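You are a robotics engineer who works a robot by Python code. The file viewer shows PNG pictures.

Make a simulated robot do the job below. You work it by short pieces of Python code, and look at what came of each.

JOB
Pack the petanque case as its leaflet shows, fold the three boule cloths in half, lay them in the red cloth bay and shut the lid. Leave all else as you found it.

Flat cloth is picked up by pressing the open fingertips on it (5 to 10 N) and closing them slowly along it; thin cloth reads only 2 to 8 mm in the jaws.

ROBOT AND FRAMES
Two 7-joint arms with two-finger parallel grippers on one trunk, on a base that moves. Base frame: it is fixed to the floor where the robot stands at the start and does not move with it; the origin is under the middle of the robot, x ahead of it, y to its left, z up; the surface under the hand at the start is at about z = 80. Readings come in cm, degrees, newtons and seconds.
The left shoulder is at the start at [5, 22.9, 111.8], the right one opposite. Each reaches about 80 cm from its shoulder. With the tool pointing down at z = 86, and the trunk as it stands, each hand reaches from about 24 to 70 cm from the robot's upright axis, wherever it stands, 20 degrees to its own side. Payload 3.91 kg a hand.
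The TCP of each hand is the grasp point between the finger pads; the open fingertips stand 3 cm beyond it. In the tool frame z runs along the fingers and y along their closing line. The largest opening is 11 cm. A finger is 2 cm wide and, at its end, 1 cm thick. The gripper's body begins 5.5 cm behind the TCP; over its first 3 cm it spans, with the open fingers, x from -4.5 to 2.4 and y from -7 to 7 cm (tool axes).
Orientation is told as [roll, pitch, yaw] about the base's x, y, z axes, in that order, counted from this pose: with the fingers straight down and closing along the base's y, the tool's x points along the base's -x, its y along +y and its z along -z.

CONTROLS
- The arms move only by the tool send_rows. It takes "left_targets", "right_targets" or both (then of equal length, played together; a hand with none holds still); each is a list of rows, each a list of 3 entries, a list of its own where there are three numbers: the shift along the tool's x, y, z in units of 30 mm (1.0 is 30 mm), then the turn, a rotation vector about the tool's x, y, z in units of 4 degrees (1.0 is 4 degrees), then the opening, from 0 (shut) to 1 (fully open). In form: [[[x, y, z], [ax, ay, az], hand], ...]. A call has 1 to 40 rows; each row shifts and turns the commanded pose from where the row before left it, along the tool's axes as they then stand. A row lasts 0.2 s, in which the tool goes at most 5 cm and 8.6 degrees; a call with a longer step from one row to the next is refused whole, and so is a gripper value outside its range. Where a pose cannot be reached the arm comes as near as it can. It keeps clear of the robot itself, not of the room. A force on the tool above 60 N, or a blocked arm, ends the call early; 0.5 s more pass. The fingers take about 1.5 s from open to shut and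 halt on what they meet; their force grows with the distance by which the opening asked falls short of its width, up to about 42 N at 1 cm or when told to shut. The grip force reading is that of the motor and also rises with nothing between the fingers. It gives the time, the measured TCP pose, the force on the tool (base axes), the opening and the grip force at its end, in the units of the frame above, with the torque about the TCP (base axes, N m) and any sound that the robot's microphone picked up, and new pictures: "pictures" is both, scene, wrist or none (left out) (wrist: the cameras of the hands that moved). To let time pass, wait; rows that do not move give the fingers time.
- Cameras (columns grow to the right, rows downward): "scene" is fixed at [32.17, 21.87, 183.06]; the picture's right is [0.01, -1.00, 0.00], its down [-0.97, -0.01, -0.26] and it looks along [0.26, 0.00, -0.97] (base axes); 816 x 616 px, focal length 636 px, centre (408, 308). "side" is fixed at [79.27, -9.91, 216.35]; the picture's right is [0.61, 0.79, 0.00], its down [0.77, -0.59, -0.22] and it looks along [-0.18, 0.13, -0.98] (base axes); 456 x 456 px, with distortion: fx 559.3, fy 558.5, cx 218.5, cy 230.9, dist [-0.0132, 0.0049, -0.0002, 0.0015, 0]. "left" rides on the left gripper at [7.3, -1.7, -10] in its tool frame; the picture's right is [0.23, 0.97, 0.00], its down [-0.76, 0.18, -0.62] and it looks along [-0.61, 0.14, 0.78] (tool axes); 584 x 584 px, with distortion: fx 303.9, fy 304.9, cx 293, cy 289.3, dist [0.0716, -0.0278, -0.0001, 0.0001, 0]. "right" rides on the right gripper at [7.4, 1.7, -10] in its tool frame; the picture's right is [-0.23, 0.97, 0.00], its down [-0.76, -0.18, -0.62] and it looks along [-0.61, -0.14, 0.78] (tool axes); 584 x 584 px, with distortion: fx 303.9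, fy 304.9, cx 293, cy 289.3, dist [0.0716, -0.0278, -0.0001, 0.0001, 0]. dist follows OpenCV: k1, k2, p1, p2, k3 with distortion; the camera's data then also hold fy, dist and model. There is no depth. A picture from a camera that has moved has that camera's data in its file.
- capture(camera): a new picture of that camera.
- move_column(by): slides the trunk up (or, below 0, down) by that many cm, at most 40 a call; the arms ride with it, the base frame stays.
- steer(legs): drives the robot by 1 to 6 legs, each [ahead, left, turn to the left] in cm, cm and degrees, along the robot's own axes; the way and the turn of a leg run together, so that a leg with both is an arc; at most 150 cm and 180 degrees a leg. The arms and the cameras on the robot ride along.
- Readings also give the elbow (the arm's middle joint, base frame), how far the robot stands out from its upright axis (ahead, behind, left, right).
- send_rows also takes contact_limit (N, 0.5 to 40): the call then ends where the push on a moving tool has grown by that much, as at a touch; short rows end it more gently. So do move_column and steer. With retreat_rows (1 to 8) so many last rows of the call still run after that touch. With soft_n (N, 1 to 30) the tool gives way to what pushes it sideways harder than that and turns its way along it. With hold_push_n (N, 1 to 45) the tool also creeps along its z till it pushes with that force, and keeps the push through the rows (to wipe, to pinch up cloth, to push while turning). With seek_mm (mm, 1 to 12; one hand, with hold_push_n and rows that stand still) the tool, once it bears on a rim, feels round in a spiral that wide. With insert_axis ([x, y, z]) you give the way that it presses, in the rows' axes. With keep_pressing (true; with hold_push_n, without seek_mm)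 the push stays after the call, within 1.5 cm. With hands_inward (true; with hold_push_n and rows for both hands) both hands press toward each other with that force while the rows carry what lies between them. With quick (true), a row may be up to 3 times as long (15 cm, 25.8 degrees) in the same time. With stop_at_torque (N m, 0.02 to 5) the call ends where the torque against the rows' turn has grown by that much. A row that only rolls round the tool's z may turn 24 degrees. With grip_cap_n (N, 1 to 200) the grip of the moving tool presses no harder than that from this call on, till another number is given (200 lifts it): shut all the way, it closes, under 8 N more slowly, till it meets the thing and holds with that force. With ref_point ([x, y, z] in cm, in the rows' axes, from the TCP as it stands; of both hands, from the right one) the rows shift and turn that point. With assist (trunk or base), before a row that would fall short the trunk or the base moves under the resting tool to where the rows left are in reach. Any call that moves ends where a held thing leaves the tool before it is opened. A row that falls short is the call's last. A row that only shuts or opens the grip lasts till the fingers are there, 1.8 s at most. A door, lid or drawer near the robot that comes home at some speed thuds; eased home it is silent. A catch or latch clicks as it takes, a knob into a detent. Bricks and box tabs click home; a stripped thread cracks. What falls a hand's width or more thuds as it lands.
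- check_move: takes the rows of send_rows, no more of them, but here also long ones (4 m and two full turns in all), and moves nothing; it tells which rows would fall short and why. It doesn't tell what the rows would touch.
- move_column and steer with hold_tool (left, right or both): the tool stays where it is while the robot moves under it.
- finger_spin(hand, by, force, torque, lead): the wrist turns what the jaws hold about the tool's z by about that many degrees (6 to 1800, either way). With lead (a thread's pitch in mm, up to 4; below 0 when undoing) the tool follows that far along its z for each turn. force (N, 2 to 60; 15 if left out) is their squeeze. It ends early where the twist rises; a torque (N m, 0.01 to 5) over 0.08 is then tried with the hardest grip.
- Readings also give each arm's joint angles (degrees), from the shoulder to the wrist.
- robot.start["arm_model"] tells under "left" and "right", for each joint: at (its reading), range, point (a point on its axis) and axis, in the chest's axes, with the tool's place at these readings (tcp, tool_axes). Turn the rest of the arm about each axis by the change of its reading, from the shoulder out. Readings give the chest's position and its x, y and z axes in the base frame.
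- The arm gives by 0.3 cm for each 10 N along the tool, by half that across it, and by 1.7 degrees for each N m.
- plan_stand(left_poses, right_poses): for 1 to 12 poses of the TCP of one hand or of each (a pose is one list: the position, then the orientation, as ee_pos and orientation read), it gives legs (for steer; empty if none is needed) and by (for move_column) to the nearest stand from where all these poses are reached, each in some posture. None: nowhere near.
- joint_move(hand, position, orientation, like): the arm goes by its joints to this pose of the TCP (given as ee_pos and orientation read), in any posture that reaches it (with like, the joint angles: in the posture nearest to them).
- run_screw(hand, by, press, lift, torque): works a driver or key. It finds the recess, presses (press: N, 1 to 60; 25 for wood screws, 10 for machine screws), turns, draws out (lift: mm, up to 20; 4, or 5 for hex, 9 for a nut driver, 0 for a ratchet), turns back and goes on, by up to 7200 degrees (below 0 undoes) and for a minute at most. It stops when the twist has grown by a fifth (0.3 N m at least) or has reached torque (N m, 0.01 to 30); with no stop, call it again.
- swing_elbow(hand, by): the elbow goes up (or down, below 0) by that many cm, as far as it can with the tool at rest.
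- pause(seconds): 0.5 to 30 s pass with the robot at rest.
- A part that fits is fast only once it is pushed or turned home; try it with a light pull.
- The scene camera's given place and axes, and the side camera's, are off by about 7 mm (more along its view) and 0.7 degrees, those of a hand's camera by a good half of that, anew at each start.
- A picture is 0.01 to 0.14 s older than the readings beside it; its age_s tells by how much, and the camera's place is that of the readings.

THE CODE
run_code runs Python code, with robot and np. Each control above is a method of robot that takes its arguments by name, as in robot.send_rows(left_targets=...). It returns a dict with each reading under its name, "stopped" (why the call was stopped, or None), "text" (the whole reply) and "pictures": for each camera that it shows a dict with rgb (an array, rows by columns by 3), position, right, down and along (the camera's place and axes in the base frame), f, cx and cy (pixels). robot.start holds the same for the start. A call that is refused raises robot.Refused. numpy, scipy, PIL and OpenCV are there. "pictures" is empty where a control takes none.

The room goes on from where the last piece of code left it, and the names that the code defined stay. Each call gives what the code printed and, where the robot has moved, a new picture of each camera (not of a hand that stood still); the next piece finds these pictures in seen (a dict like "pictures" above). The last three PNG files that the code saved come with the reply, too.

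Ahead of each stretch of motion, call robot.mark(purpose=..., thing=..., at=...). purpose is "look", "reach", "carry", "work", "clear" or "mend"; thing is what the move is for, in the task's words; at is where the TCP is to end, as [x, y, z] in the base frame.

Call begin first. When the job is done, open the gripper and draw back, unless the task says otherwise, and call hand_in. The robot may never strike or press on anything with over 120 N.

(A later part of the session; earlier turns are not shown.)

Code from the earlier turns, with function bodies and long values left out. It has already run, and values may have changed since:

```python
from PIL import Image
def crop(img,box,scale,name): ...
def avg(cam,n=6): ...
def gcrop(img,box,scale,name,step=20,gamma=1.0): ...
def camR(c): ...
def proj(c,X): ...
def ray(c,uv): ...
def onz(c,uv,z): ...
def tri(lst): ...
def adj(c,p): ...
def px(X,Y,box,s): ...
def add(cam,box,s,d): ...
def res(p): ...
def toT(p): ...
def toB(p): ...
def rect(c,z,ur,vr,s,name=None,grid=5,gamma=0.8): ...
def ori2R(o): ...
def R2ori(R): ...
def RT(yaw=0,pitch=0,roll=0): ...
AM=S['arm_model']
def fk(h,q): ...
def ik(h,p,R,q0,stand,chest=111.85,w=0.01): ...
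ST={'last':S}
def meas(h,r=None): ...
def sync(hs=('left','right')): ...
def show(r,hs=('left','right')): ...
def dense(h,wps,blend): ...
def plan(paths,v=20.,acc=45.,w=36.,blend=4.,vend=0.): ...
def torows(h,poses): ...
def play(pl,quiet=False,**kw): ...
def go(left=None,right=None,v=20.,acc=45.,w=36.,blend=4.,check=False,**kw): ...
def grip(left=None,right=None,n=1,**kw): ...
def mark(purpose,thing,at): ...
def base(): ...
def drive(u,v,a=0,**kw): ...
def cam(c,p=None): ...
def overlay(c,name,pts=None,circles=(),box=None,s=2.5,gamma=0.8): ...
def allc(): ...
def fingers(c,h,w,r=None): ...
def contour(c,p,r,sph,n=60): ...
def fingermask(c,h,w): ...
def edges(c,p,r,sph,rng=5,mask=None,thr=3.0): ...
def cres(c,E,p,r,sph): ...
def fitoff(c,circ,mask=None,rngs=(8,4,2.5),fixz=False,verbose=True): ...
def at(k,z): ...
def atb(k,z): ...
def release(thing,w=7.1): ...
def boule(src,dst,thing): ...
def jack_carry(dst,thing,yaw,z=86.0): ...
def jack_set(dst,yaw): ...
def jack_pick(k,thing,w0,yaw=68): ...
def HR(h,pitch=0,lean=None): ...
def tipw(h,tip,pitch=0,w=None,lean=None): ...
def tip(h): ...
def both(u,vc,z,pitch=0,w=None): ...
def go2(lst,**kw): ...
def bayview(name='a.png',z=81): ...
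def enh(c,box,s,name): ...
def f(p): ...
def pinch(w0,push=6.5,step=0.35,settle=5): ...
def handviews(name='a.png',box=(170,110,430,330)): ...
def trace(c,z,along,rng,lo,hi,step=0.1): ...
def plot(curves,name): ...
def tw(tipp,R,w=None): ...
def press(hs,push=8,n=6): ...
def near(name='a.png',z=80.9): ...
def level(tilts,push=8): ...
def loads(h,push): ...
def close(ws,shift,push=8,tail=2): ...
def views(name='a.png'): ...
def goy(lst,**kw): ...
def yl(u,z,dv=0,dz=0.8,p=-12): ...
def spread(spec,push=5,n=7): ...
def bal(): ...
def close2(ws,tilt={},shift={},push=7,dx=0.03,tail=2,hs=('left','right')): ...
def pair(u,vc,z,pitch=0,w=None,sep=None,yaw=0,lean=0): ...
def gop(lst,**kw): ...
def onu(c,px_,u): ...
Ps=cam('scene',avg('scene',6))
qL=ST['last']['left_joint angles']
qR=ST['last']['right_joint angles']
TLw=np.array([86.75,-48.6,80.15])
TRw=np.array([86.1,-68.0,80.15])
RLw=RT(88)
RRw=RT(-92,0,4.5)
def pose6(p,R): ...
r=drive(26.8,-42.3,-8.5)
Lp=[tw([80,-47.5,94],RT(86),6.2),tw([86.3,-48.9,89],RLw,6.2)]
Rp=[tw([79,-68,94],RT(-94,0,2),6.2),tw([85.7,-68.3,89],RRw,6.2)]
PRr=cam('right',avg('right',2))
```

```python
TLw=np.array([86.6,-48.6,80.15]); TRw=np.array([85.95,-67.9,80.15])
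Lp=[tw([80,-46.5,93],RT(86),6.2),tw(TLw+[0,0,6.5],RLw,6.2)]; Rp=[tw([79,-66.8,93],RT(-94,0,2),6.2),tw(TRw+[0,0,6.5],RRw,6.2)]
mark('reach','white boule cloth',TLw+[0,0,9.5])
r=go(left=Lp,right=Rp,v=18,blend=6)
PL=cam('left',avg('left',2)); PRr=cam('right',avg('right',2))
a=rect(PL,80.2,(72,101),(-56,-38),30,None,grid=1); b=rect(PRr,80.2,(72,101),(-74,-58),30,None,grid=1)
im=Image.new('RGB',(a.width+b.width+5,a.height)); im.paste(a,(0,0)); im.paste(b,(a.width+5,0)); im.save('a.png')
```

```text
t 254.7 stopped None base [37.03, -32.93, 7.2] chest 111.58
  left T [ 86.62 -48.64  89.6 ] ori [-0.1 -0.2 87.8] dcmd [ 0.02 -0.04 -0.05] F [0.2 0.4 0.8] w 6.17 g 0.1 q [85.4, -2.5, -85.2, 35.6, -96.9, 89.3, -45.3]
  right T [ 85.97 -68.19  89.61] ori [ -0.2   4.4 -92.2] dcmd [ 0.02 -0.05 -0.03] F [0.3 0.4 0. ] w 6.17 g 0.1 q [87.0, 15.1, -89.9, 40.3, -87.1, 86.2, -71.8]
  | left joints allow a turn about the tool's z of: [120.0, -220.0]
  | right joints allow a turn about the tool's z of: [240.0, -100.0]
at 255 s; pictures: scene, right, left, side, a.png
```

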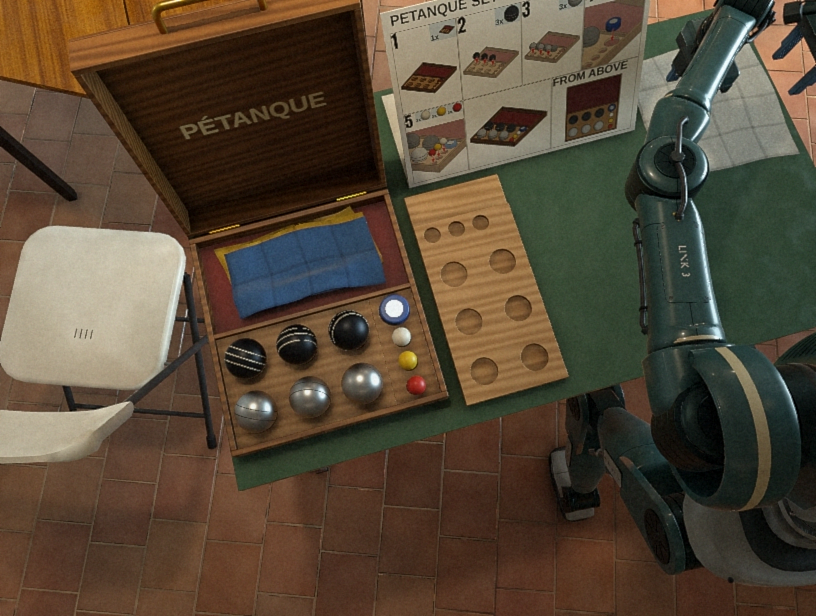

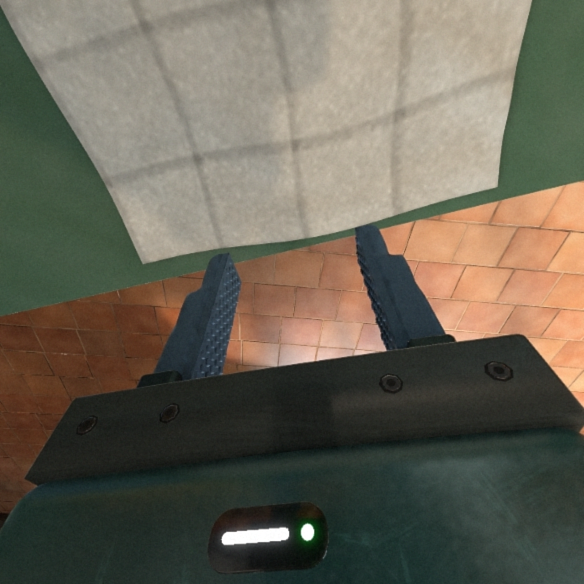

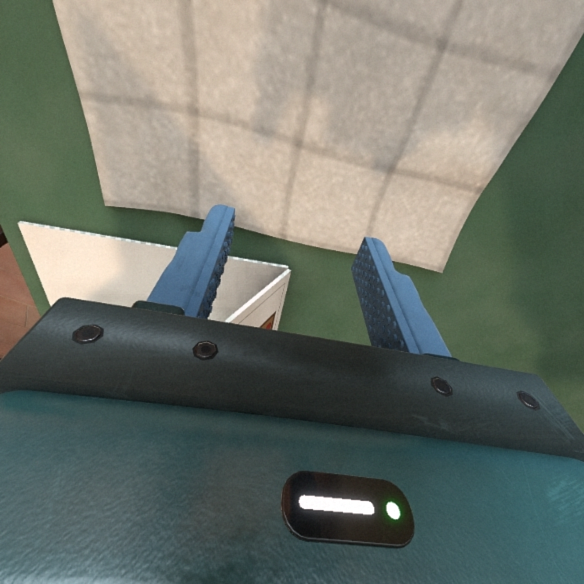

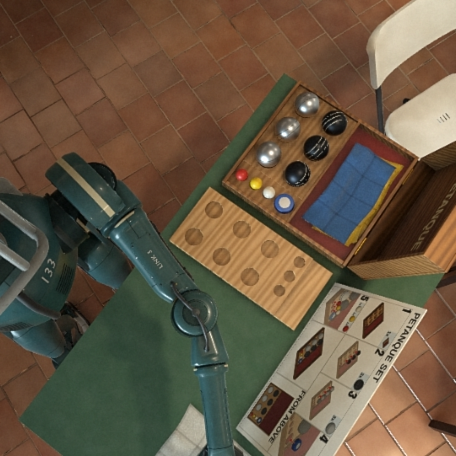

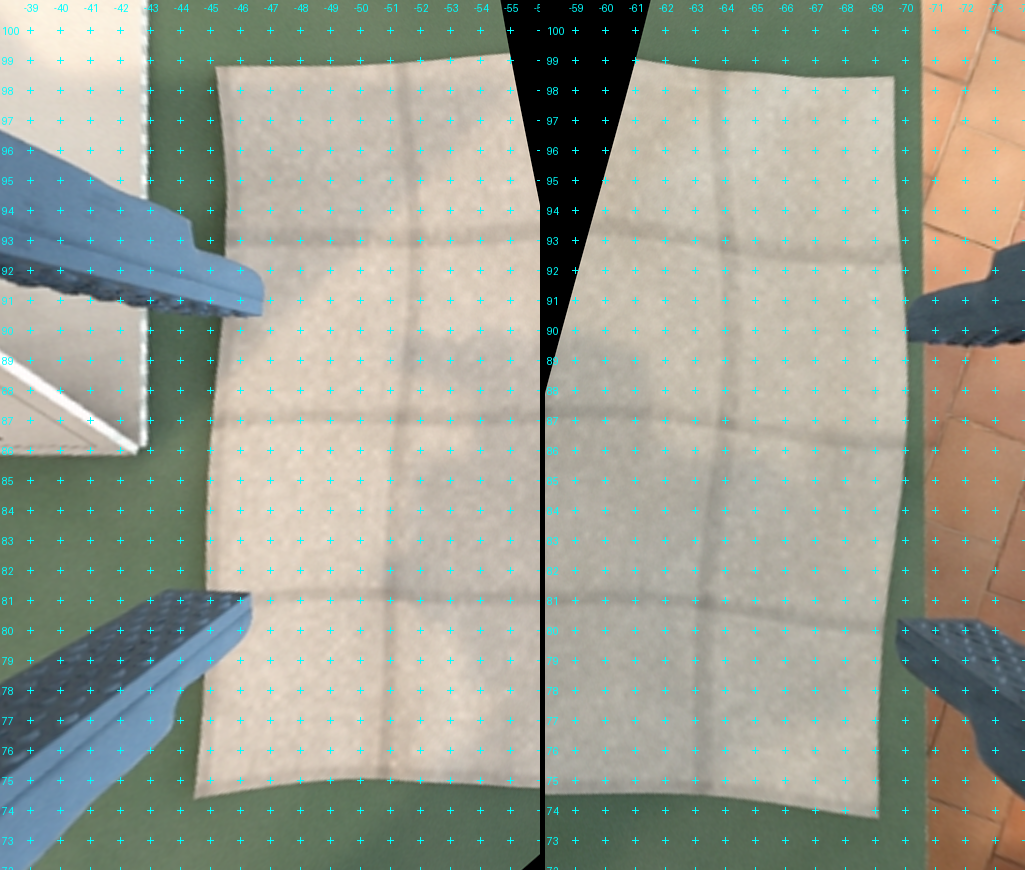

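```python
TLw=np.array([87.0,-48.6,80.15]); TRw=np.array([86.25,-67.85,80.15])
mark('reach','white boule cloth',TLw+[0,0,3])
r=go(left=[tw(TLw+[0,0,0.9],RLw,6.2)],right=[tw(TRw+[0,0,0.95],RRw,6.2)],v=10)
F0={h:(np.array(ST['last'][h+'_ft_force']),np.array(ST['last'][h+'_torque'])) for h in ('left','right')}
if not r['stopped']:
    mark('work','white boule cloth',TLw+[0,0,3])
    r=press(['left','right'],7,6); print(r['time_s'],r['stopped']); bal()
handviews()
```

```text
t 256.0 stopped None base [37.04, -32.93, 7.2] chest 111.58
  left T [ 86.99 -48.67  83.98] ori [-0.1 -0.2 87.8] dcmd [-0.01 -0.07 -0.07] F [-0.   0.3  0.7] w 6.17 g 0.1 q [80.5, -6.0, -86.8, 27.6, -98.3, 83.6, -49.4]
  right T [ 86.18 -68.16  84.02] ori [ -0.2   4.3 -92.1] dcmd [-0.07 -0.07 -0.07] F [ 0.3  0.5 -0.1] w 6.17 g 0.0 q [81.8, 12.4, -90.8, 34.9, -88.3, 81.0, -74.7]
  | left joints allow a turn about the tool's z of: [120.0, -220.0]
  | right joints allow a turn about the tool's z of: [240.0, -90.0]
left tip [ 86.98 -48.64  79.91] F tool [-0.4 -1.  -9.3] T tool [-0.39  0.06 -0.02] load centre along y, x: 4.5 0.7
right tip [ 86.22 -67.83  80.16] F tool [ 1.1  0.6 -5.9] T tool [ 0.07 -0.15  0.01] load centre along y, x: -1.4 -3.1
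257.4 None
left F [-0.1 -1.  -8.6] T [-0.37  0.03 -0.03] centre 4.6 ori [-0.2 -0.1 87.8]
right F [ 0.6  0.3 -6.1] T [ 0.04 -0.06 -0.01] centre -0.8 ori [ -0.1   4.3 -92.1]
at 257 s; pictures: scene, right, left, side, a.png
```

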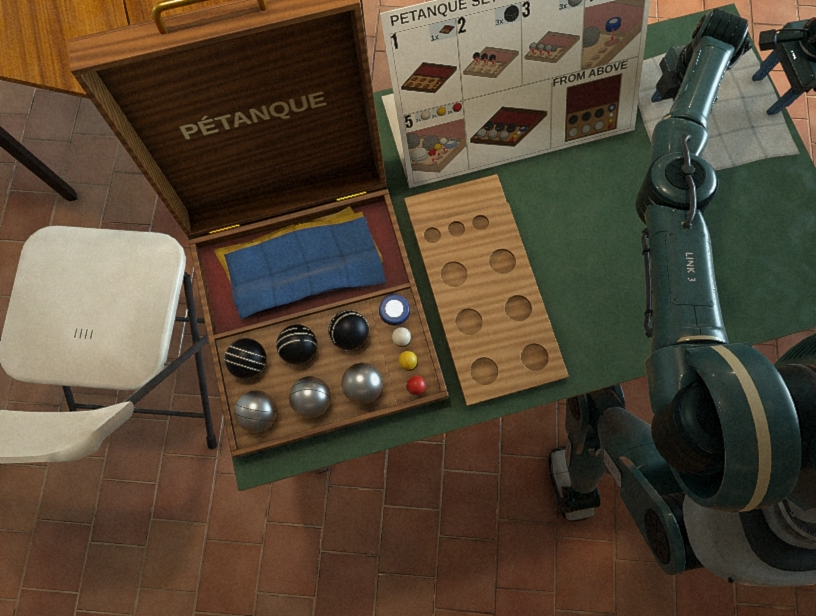

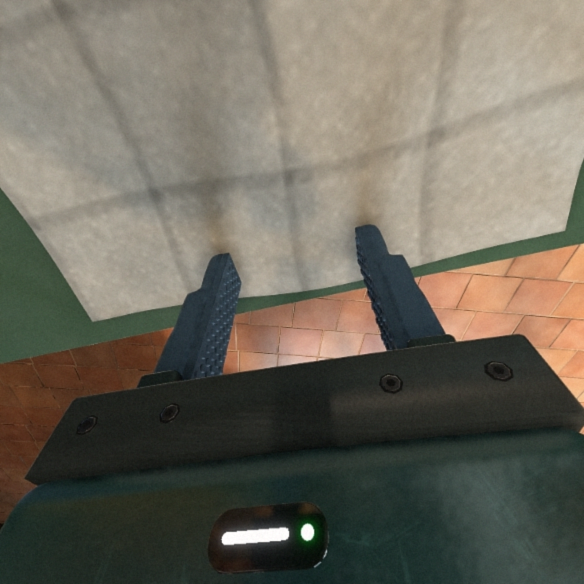

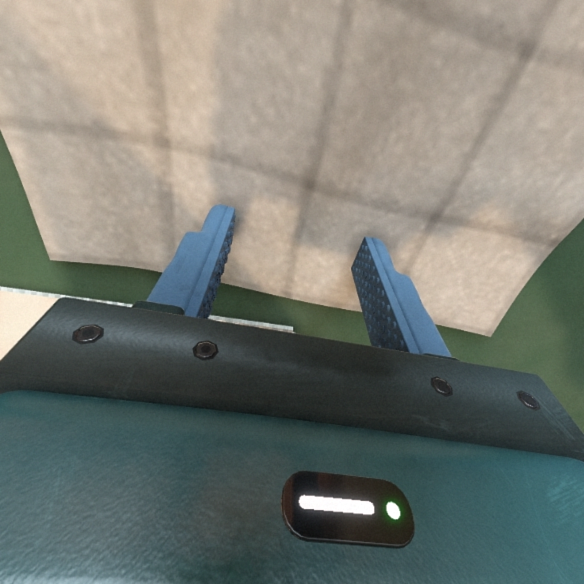

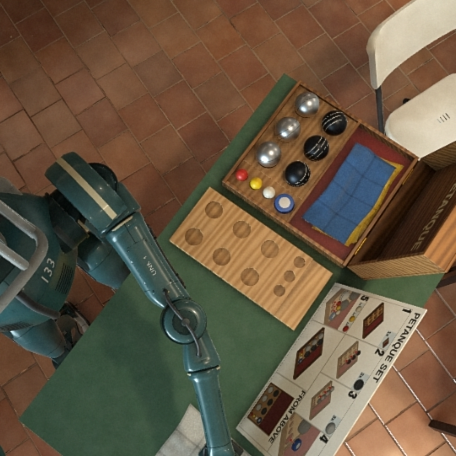

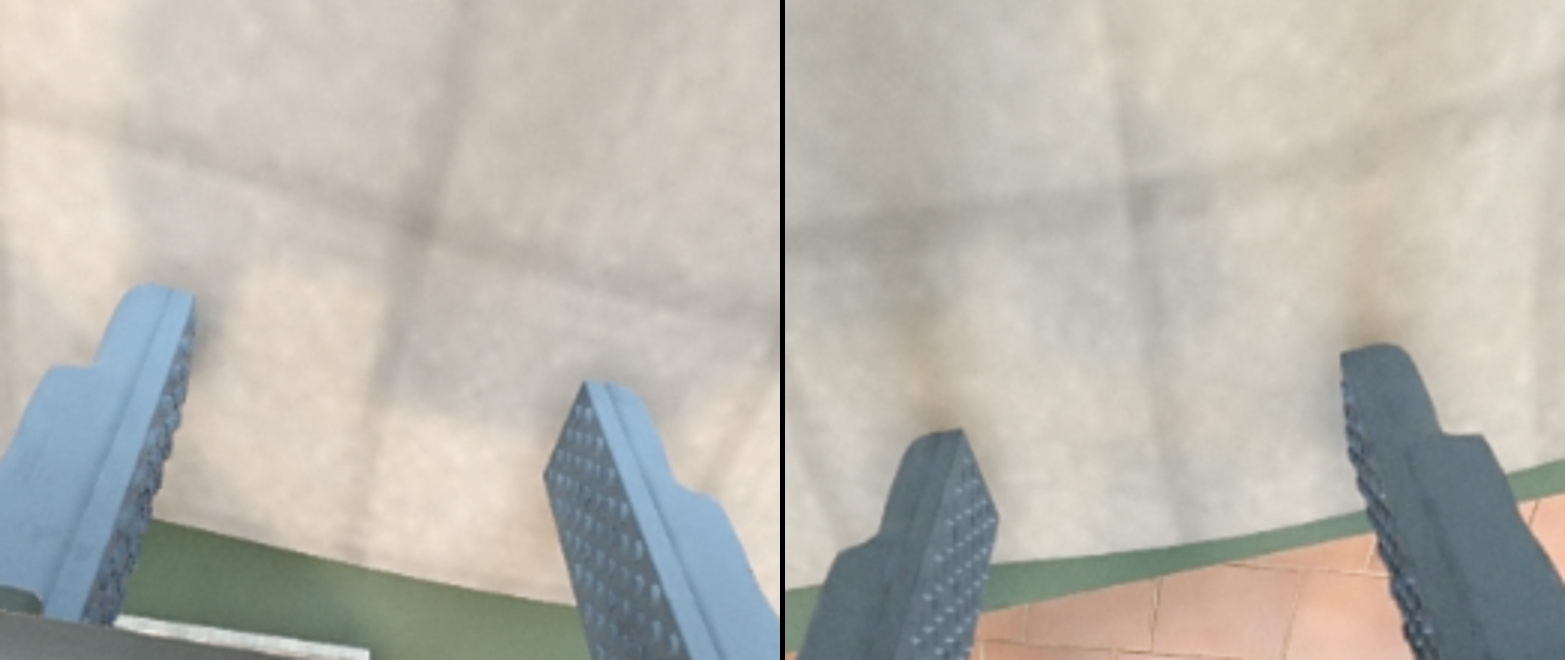

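```python
r=level({'left':-0.5,'right':0.05},7); bal()
```

```text
left tip [ 86.97 -48.64  79.9 ] w 6.17 g 0.1 F tool [-1.2  0.6 -7.3] T tool [-0.01  0.02 -0.02] load centre y -0.0 t 258.6
right tip [ 86.22 -67.83  80.15] w 6.17 g 0.1 F tool [ 1.6  0.1 -7.8] T tool [ 0.12 -0.14 -0.  ] load centre y -1.6 t 258.6
left F [-0.9  0.5 -6.6] T [ 0.   -0.01 -0.03] centre -0.3 ori [ 0.2 -0.2 87.8]
right F [ 1.  -0.1 -7.9] T [ 0.09 -0.06 -0.01] centre -1.1 ori [ -0.1   4.3 -92.1]
at 259 s; pictures: scene, side
```

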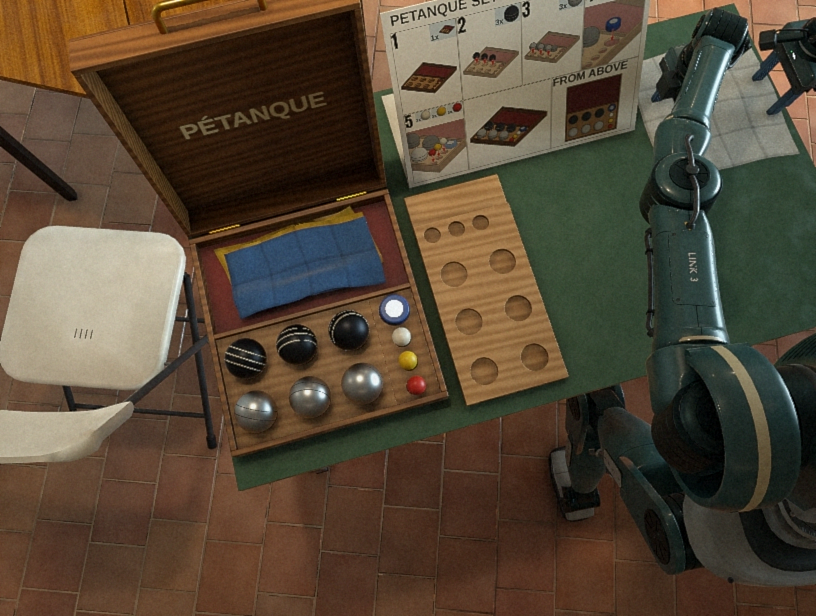

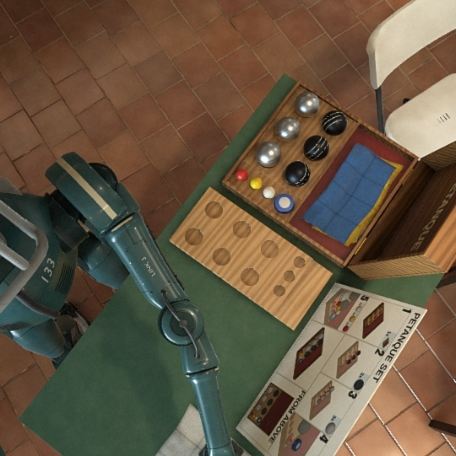

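```python
r=close2([5.75,5.3,4.85,4.4,3.95,3.5],tilt={'left':0.02,'right':0.08}); bal()
handviews()
```

```text
left tip [ 87.09 -48.79  79.88] w 3.51 g 1.3 F tool [-2.   0.6 -7.4] T tool [ 0.08 -0.03 -0.01] load centre y -1.3 t 261.4
right tip [ 86.22 -67.66  80.16] w 3.51 g 1.1 F tool [-0.4  1.5 -7.5] T tool [ 0.06 -0.16 -0.03] load centre y -1.4 t 261.4
left F [-1.7  0.5 -6.7] T [ 0.1  -0.06 -0.02] centre -1.7 ori [ 0.3 -0.2 87.9]
right F [-0.9  1.3 -7.7] T [ 0.03 -0.07 -0.04] centre -0.9 ori [  0.    4.2 -92. ]
at 261 s; pictures: scene, right, left, side, a.png
```

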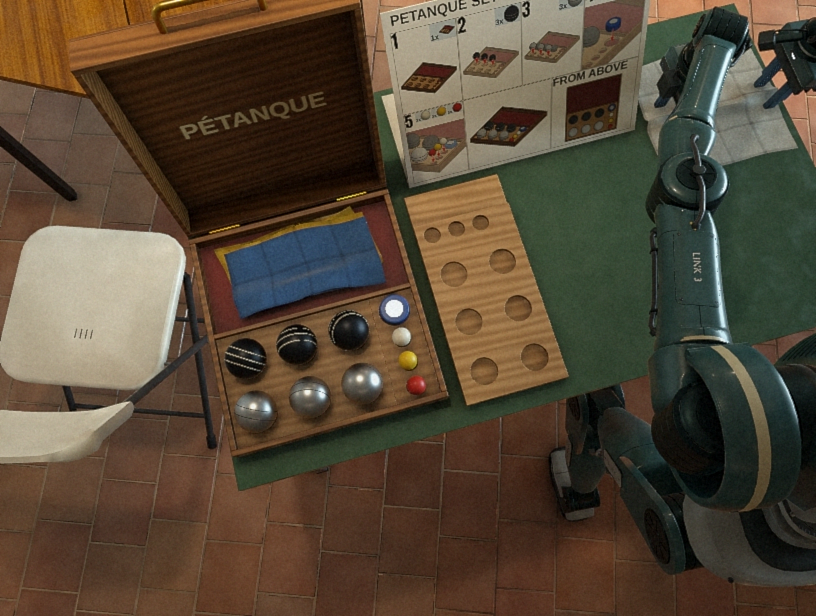

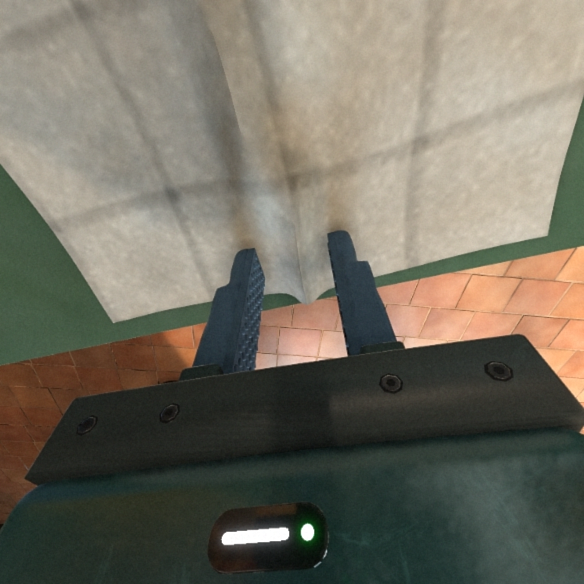

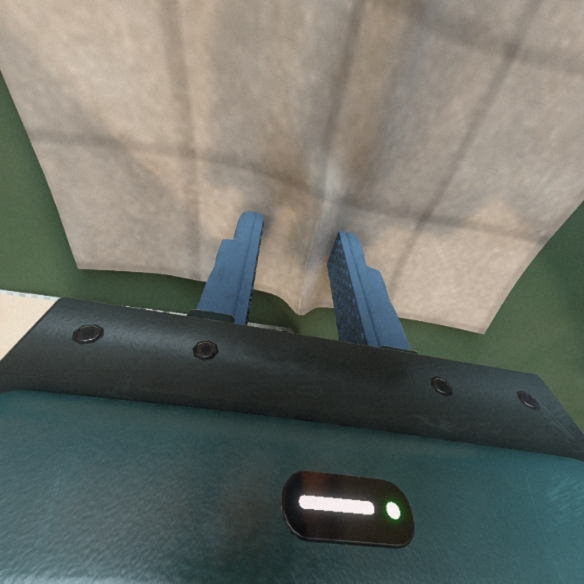

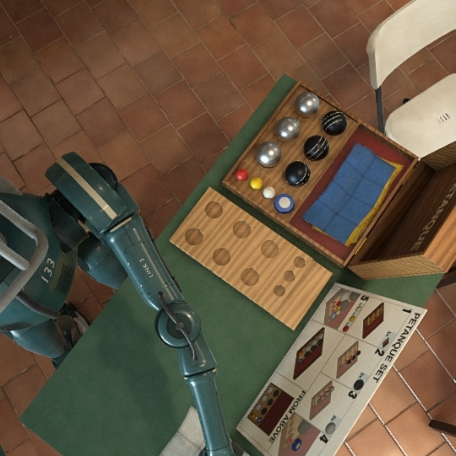

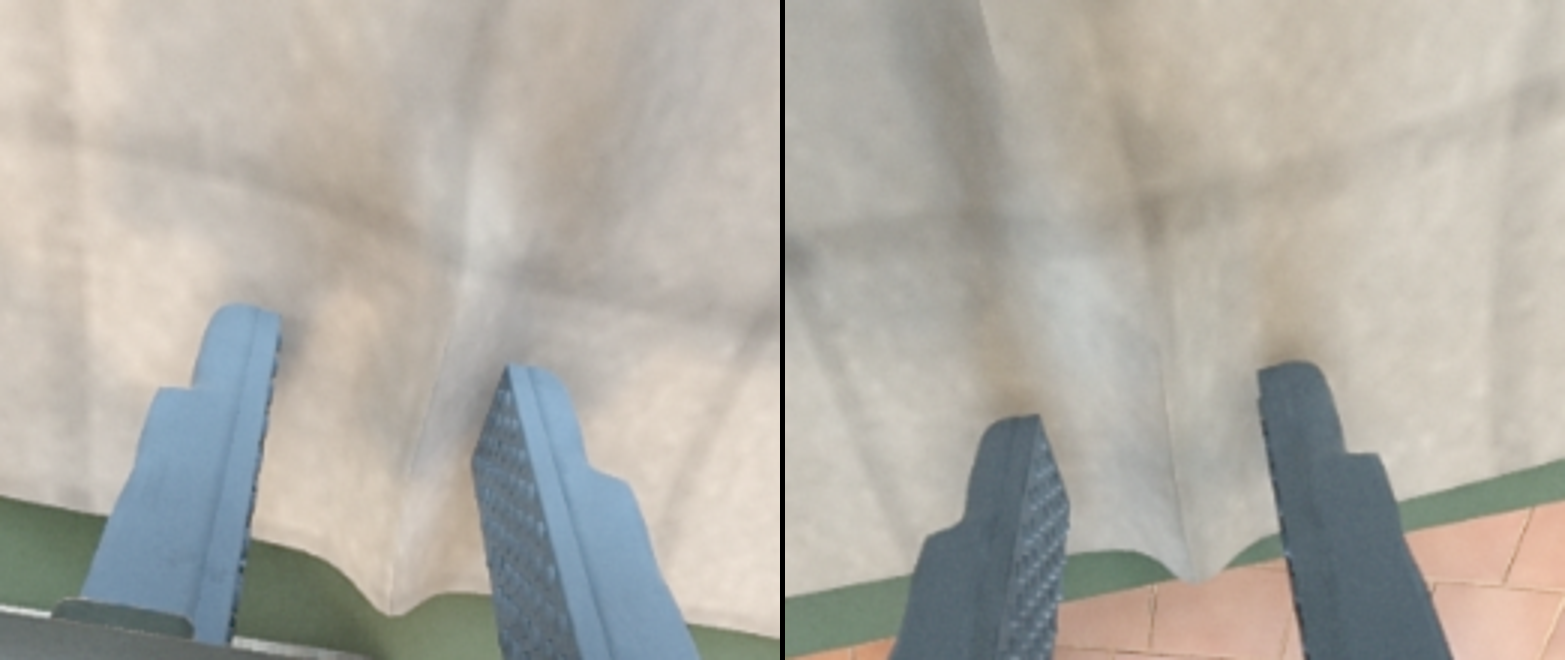

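```python
PL=cam('left',avg('left',3)); PRr=cam('right',avg('right',3))
def enh(a):
    a=a.astype(float); g=a.mean(2); lo,hi=np.percentile(g[:300,100:500],[1,99]); return np.clip((a-lo)/(hi-lo)*255,0,255).astype(np.uint8)
im=Image.new('RGB',(1605,700))
for i,c in enumerate((PL,PRr)): im.paste(Image.fromarray(enh(c['rgb'])[0:350,100:500]).resize((800,700),Image.BICUBIC),(i*805,0))
im.save('a.png')
```

```text
at 261 s; pictures: a.png
```

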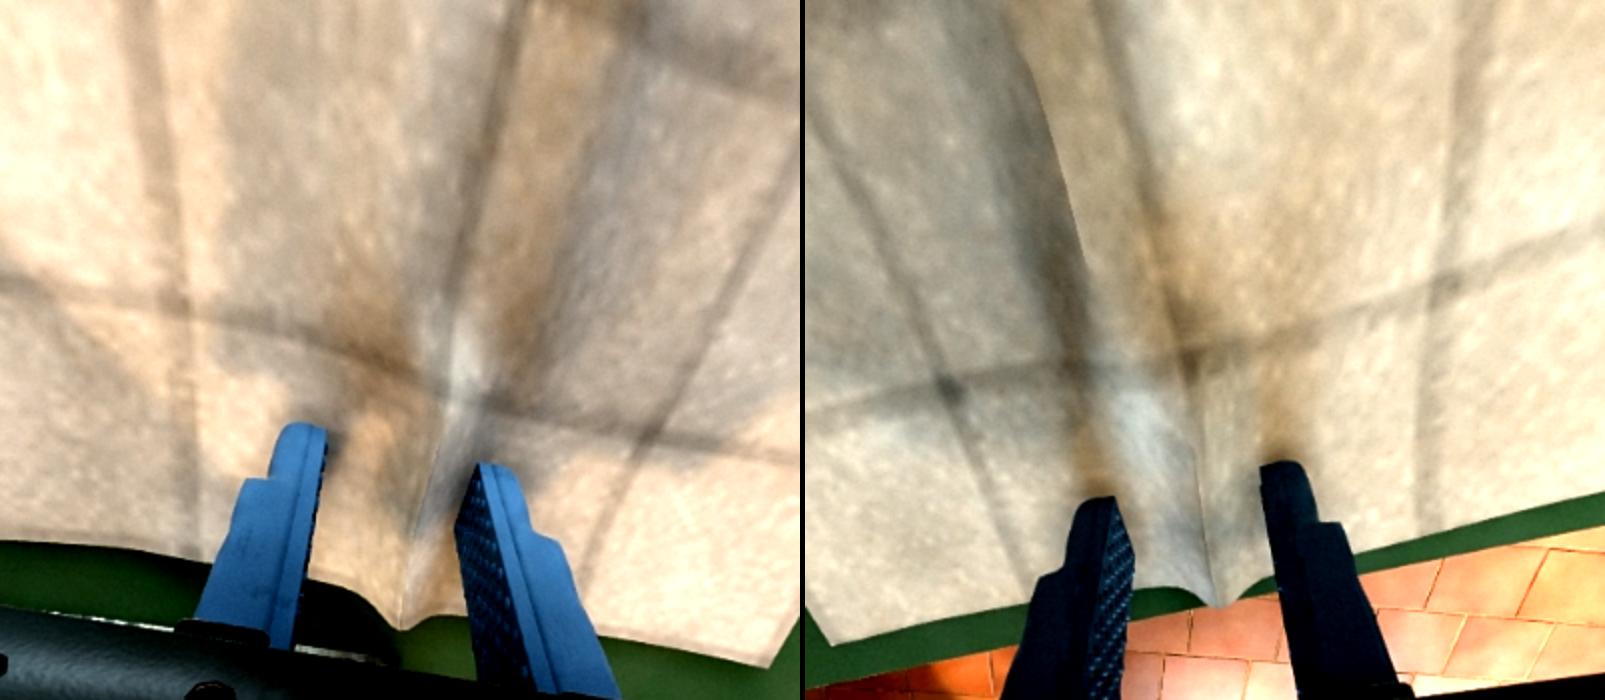

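```python
r=close2([3.0,2.5,2.0,1.45,0],tilt={'left':0.08,'right':0.04},dx=-0.03,tail=3); bal()
PL=cam('left',avg('left',3)); PRr=cam('right',avg('right',3))
im=Image.new('RGB',(1605,700))
for i,c in enumerate((PL,PRr)): im.paste(Image.fromarray(enh(c['rgb'])[0:350,100:500]).resize((800,700),Image.BICUBIC),(i*805,0))
im.save('a.png')
```

```text
left tip [ 86.89 -48.81  79.91] w 0.47 g 6.4 F tool [ 0.2  2.9 -7. ] T tool [-0.13 -0.02 -0.01] load centre y 0.6 t 268.8
right tip [ 86.28 -67.74  80.15] w 0.27 g 17.0 F tool [ 1.6  2.8 -6.6] T tool [-0.05 -0.08 -0.03] load centre y -0.5 t 268.8
left F [ 0.5  2.9 -6.3] T [-0.11 -0.05 -0.02] centre 0.4 ori [ 0.4  0.3 88. ]
right F [ 1.   2.5 -6.7] T [-0.08  0.01 -0.05] centre 0.1 ori [  0.3   4.6 -91.8]
at 269 s; pictures: scene, right, left, side, a.png
```

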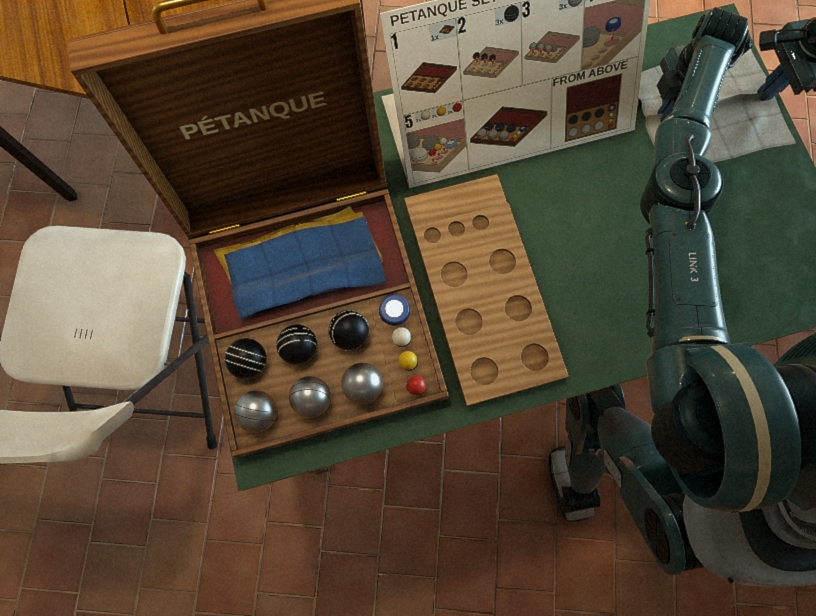

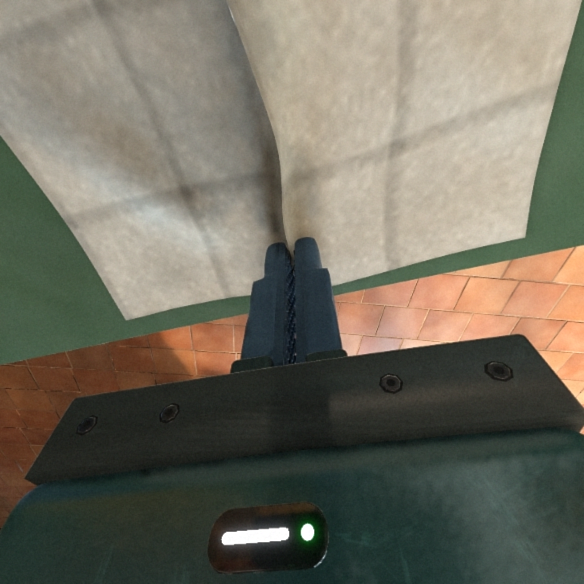

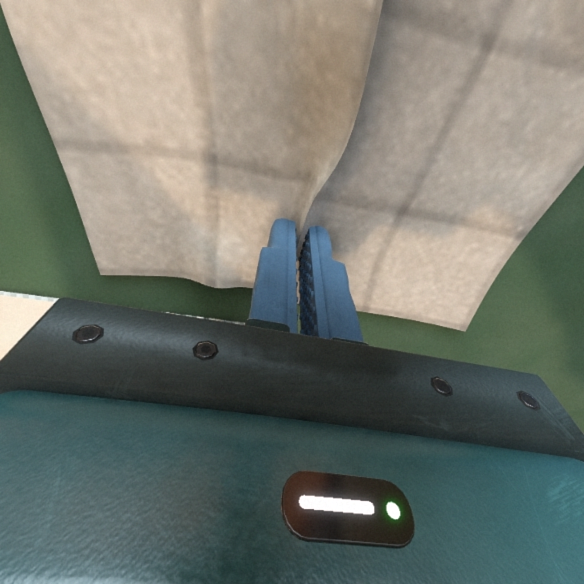

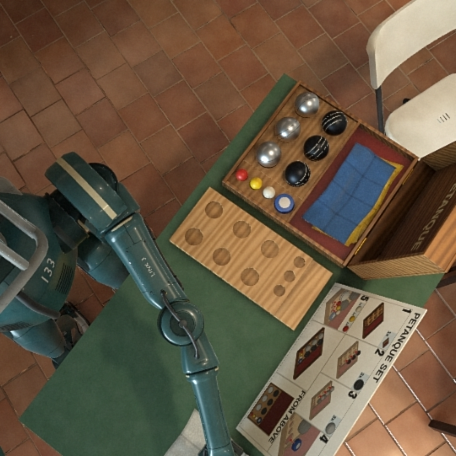

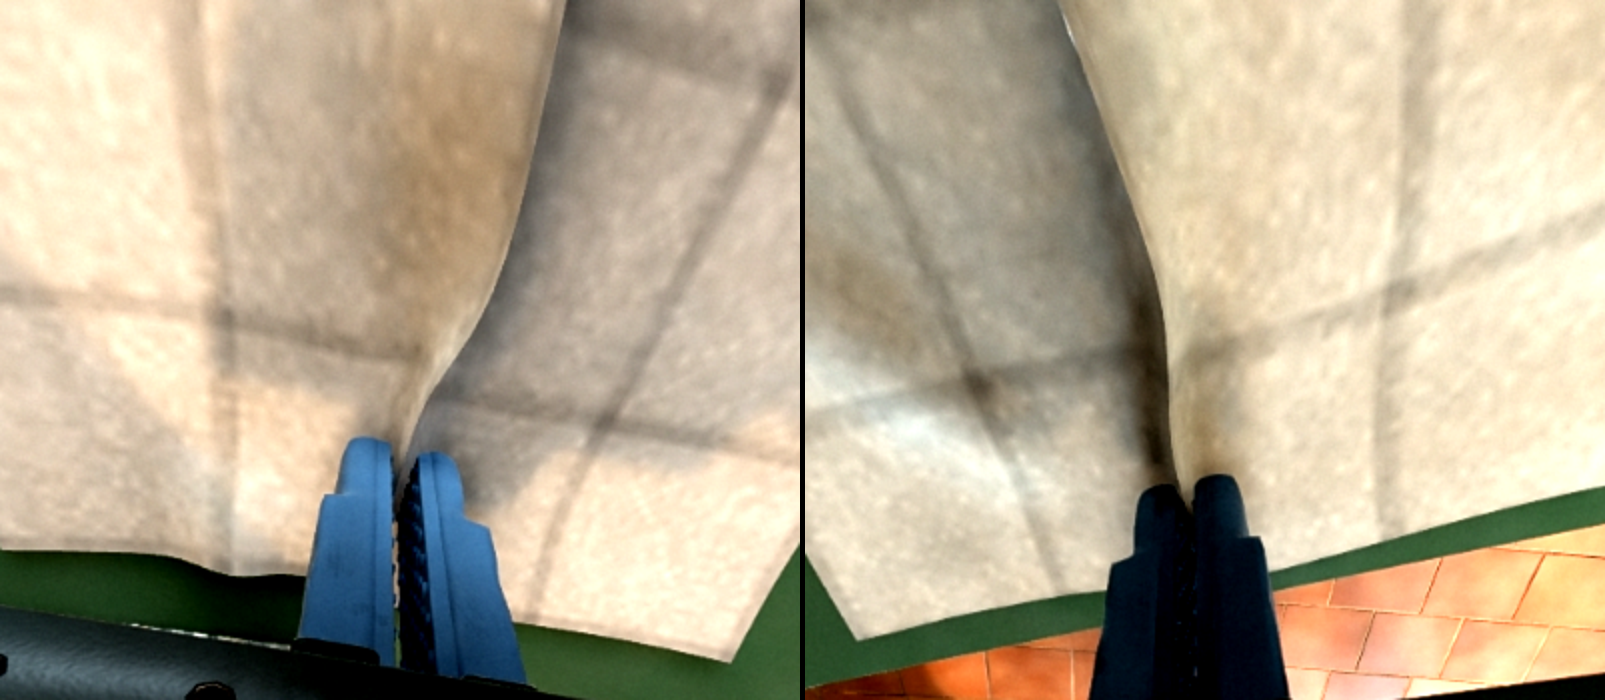

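```python
SP=19.05
Lp=[tw([86.9,-48.8,83],RLw,0),tw([86.9,-48.75,93],RT(88,0,-1),0)]; Rp=[tw([86.25,-67.75,83],RRw,0),tw([86.25,-67.8,93],RT(-92,0,4.5),0)]
for x in [pair(81,-55,97.5,0,0,yaw=-5,lean=3),pair(77.8,-38.5,98.5,0,0,yaw=-9.2,lean=3)]: Lp.append(x[0]); Rp.append(x[1])
r=go(left=Lp,right=Rp,check=True,v=16,blend=4)
if 'every row' in r['text']:
    mark('carry','white boule cloth',Lp[-1][0])
    r=go(left=Lp,right=Rp,v=16,blend=4,grip_cap_n=200)
```

```text
14 rows: every row is in reach
t 272.2 stopped None base [37.04, -32.94, 7.2] chest 111.58
  left T [ 79.28 -28.99 101.34] ori [-0.4  3.  80.9] dcmd [-0.04 -0.05 -0.16] F [0.5 0.3 0.4] w 0.21 g 42.0 q [91.7, 42.1, -76.6, 89.6, -87.1, 102.0, -41.8]
  right T [ 76.21 -48.07 101.2 ] ori [ -0.5   2.9 -99. ] dcmd [-0.07 -0.01 -0.3 ] F [ 0.1  0.5 -0.1] w 0.27 g 17.2 q [98.0, 7.8, -85.8, 71.1, -82.5, 95.1, -25.8]
  | left joints allow a turn about the tool's z of: [130.0, -210.0]
  | right joints allow a turn about the tool's z of: [200.0, -140.0]
at 272 s; pictures: scene, right, left, side
```

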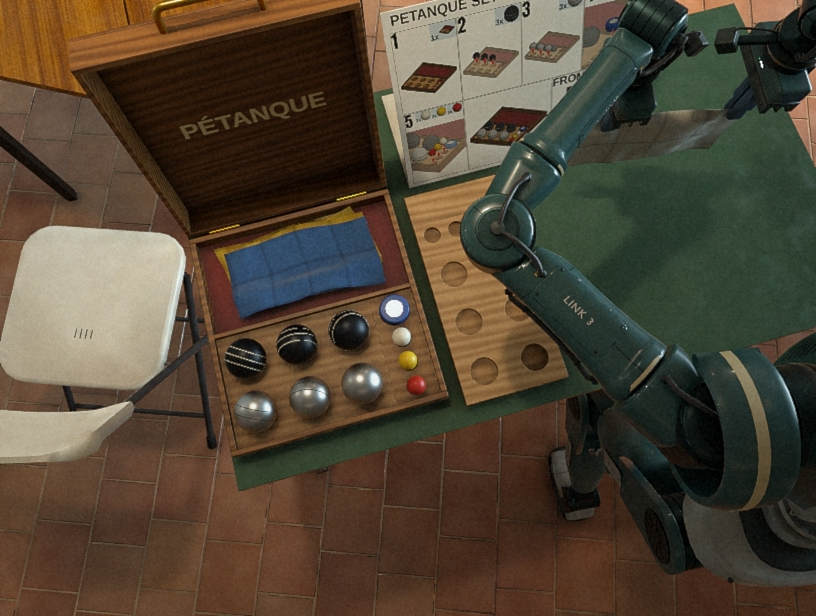

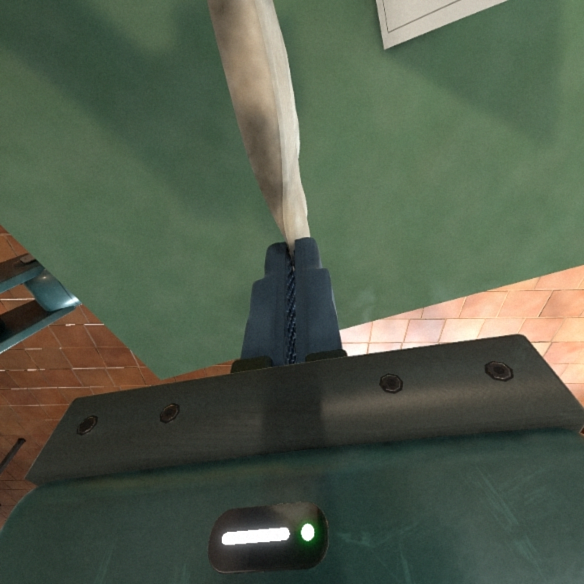

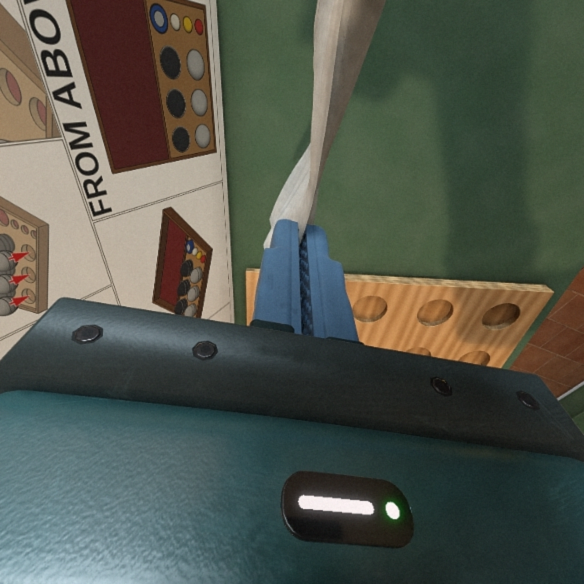

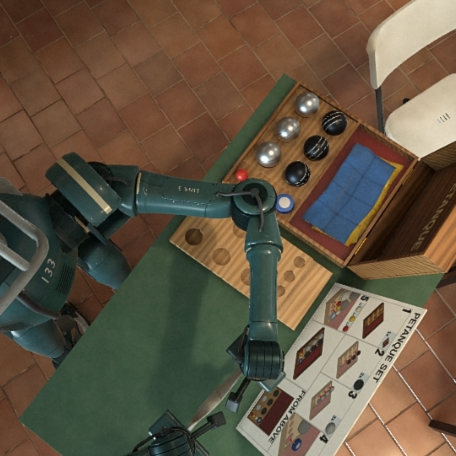

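```python
mark('carry','white boule cloth',[76,29.5,101.4])
r=drive(25.3,8.0,0)
print(tip('left'),tip('right'))
views()
```

```text
t 277.9 stopped None base [21.82, 14.68, 16.7] chest 111.58
  left T [ 75.31  29.32 101.3 ] ori [-0.4  3.  90.2] dcmd [0. 0. 0.] F [0.2 0.2 0.1] w 0.21 g 41.5 q [91.7, 42.1, -76.6, 89.6, -87.1, 102.0, -41.9]
  right T [ 75.36   9.95 101.14] ori [ -0.5   2.9 -89.7] dcmd [0. 0. 0.] F [ 0.1  0.6 -0.1] w 0.27 g 17.3 q [98.0, 7.8, -85.8, 71.1, -82.5, 95.1, -25.8]
stand [25.08  7.92  0.3 ]
[75.3336512  29.16220423 98.3041844 ] [75.33751786 10.09778274 98.14395601]
at 278 s; pictures: scene, right, left, side, a.png
```

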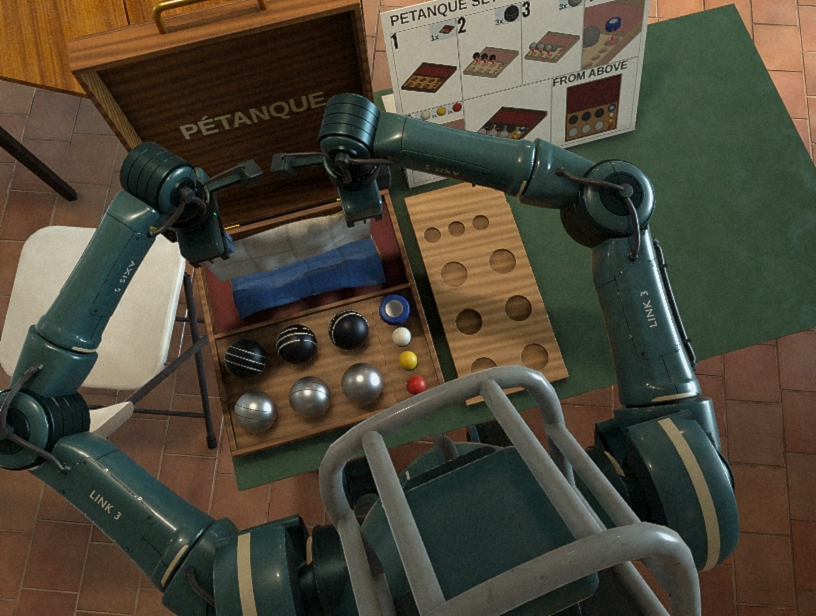

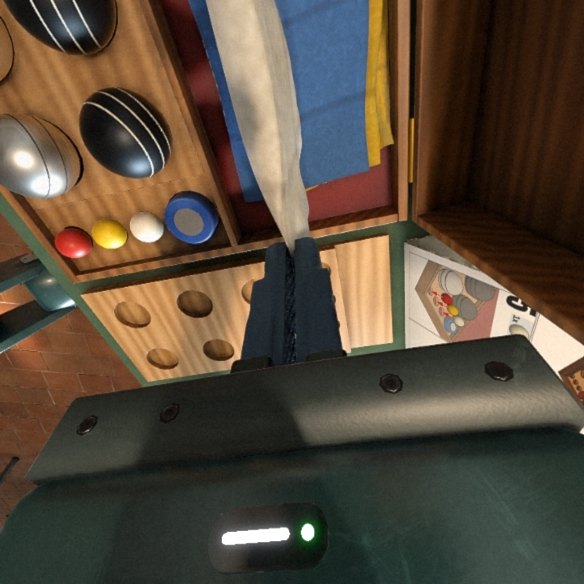

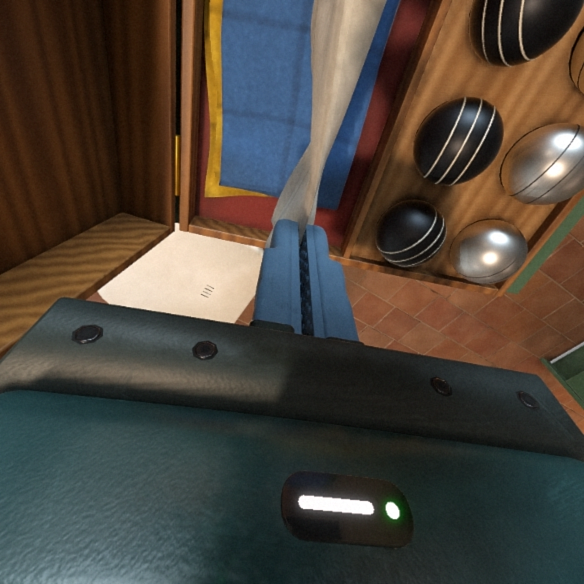

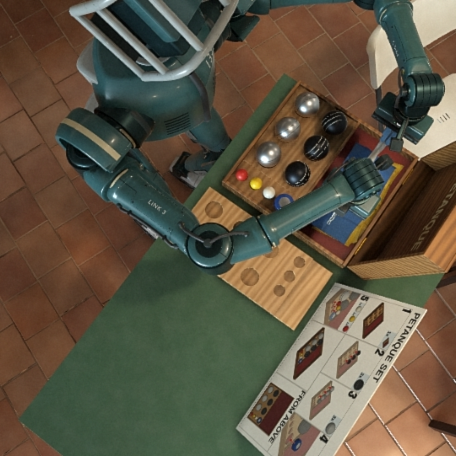

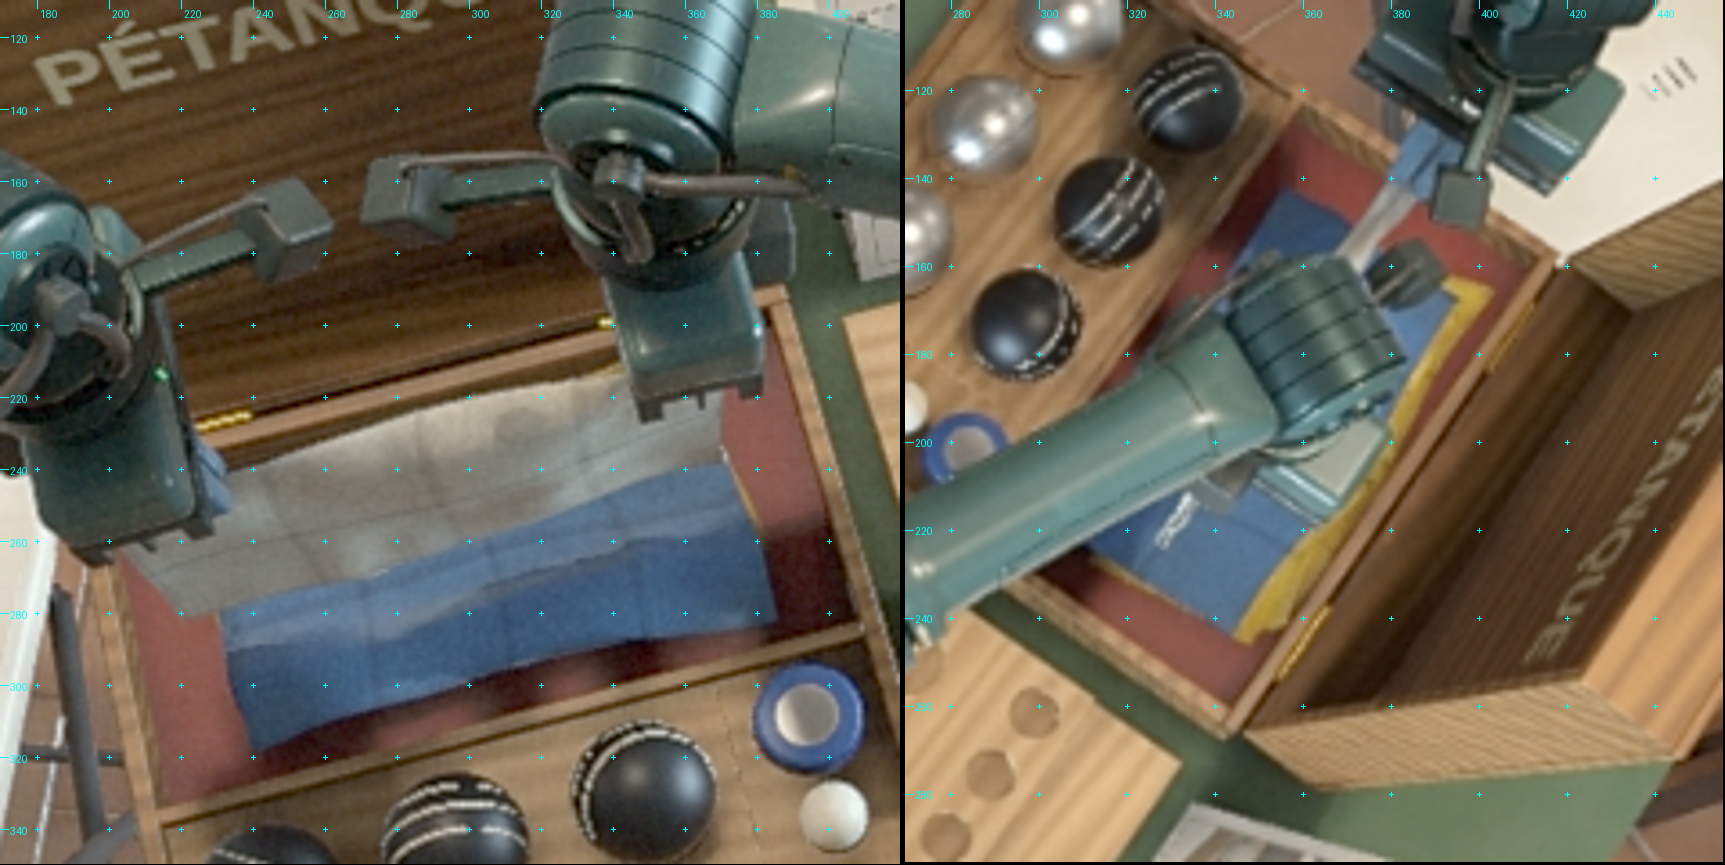

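```python
Ps=cam('scene',avg('scene',3))
for p in [(170+183/3.6,110+617/3.6),(170+722/3.6,110+462/3.6),(170+460/3.6,110+545/3.6)]: print(onu(Ps,p,75.0).round(1))
VW=19.5; K=dict(lean=3)
p1=[(80.5,VW,96.8,-10,0,K),(82.0,VW,93.2,-15,0,K)]
p2=[(82.3,VW,91.9,-15,0,K),(80.3,VW,90.3,-17,0,K),(77.0,VW,87.7,-21,0,K),(74.3,VW,85.6,-24,0,K),(72.9,VW,84.7,-24,0,K)]
r=gop(p1+p2,check=True)
if 'every row' in r['text']:
    mark('carry','white boule cloth',pair(*p1[-1][:5],**K)[0][0])
    gop(p1,v=9,acc=20,blend=3)
    views(); near('b.png',81.9)
```

```text
[75.  33.1 86.8]
[75.   8.6 88.4]
[75.  20.6 86.8]
8 rows: every row is in reach
t 279.8 stopped None base [21.81, 14.69, 16.7] chest 111.59
  left T [81.12 29.18 96.11] ori [-15.1   2.9  90. ] dcmd [-0.1   0.01  0.02] F [ 0.5 -0.   0. ] w 0.21 g 41.8 q [86.0, 41.6, -79.1, 88.7, -102.1, 85.6, -43.7]
  right T [81.17  9.83 96.07] ori [ 14.8   3.  -89.8] dcmd [-0.05  0.01 -0.02] F [0.3 0.5 0.1] w 0.27 g 16.6 q [94.7, 8.0, -91.8, 71.0, -97.2, 81.1, -25.6]
  | left joints allow a turn about the tool's z of: [130.0, -220.0]
  | right joints allow a turn about the tool's z of: [200.0, -140.0]
at 280 s; pictures: scene, right, left, side, a.png, b.png
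```

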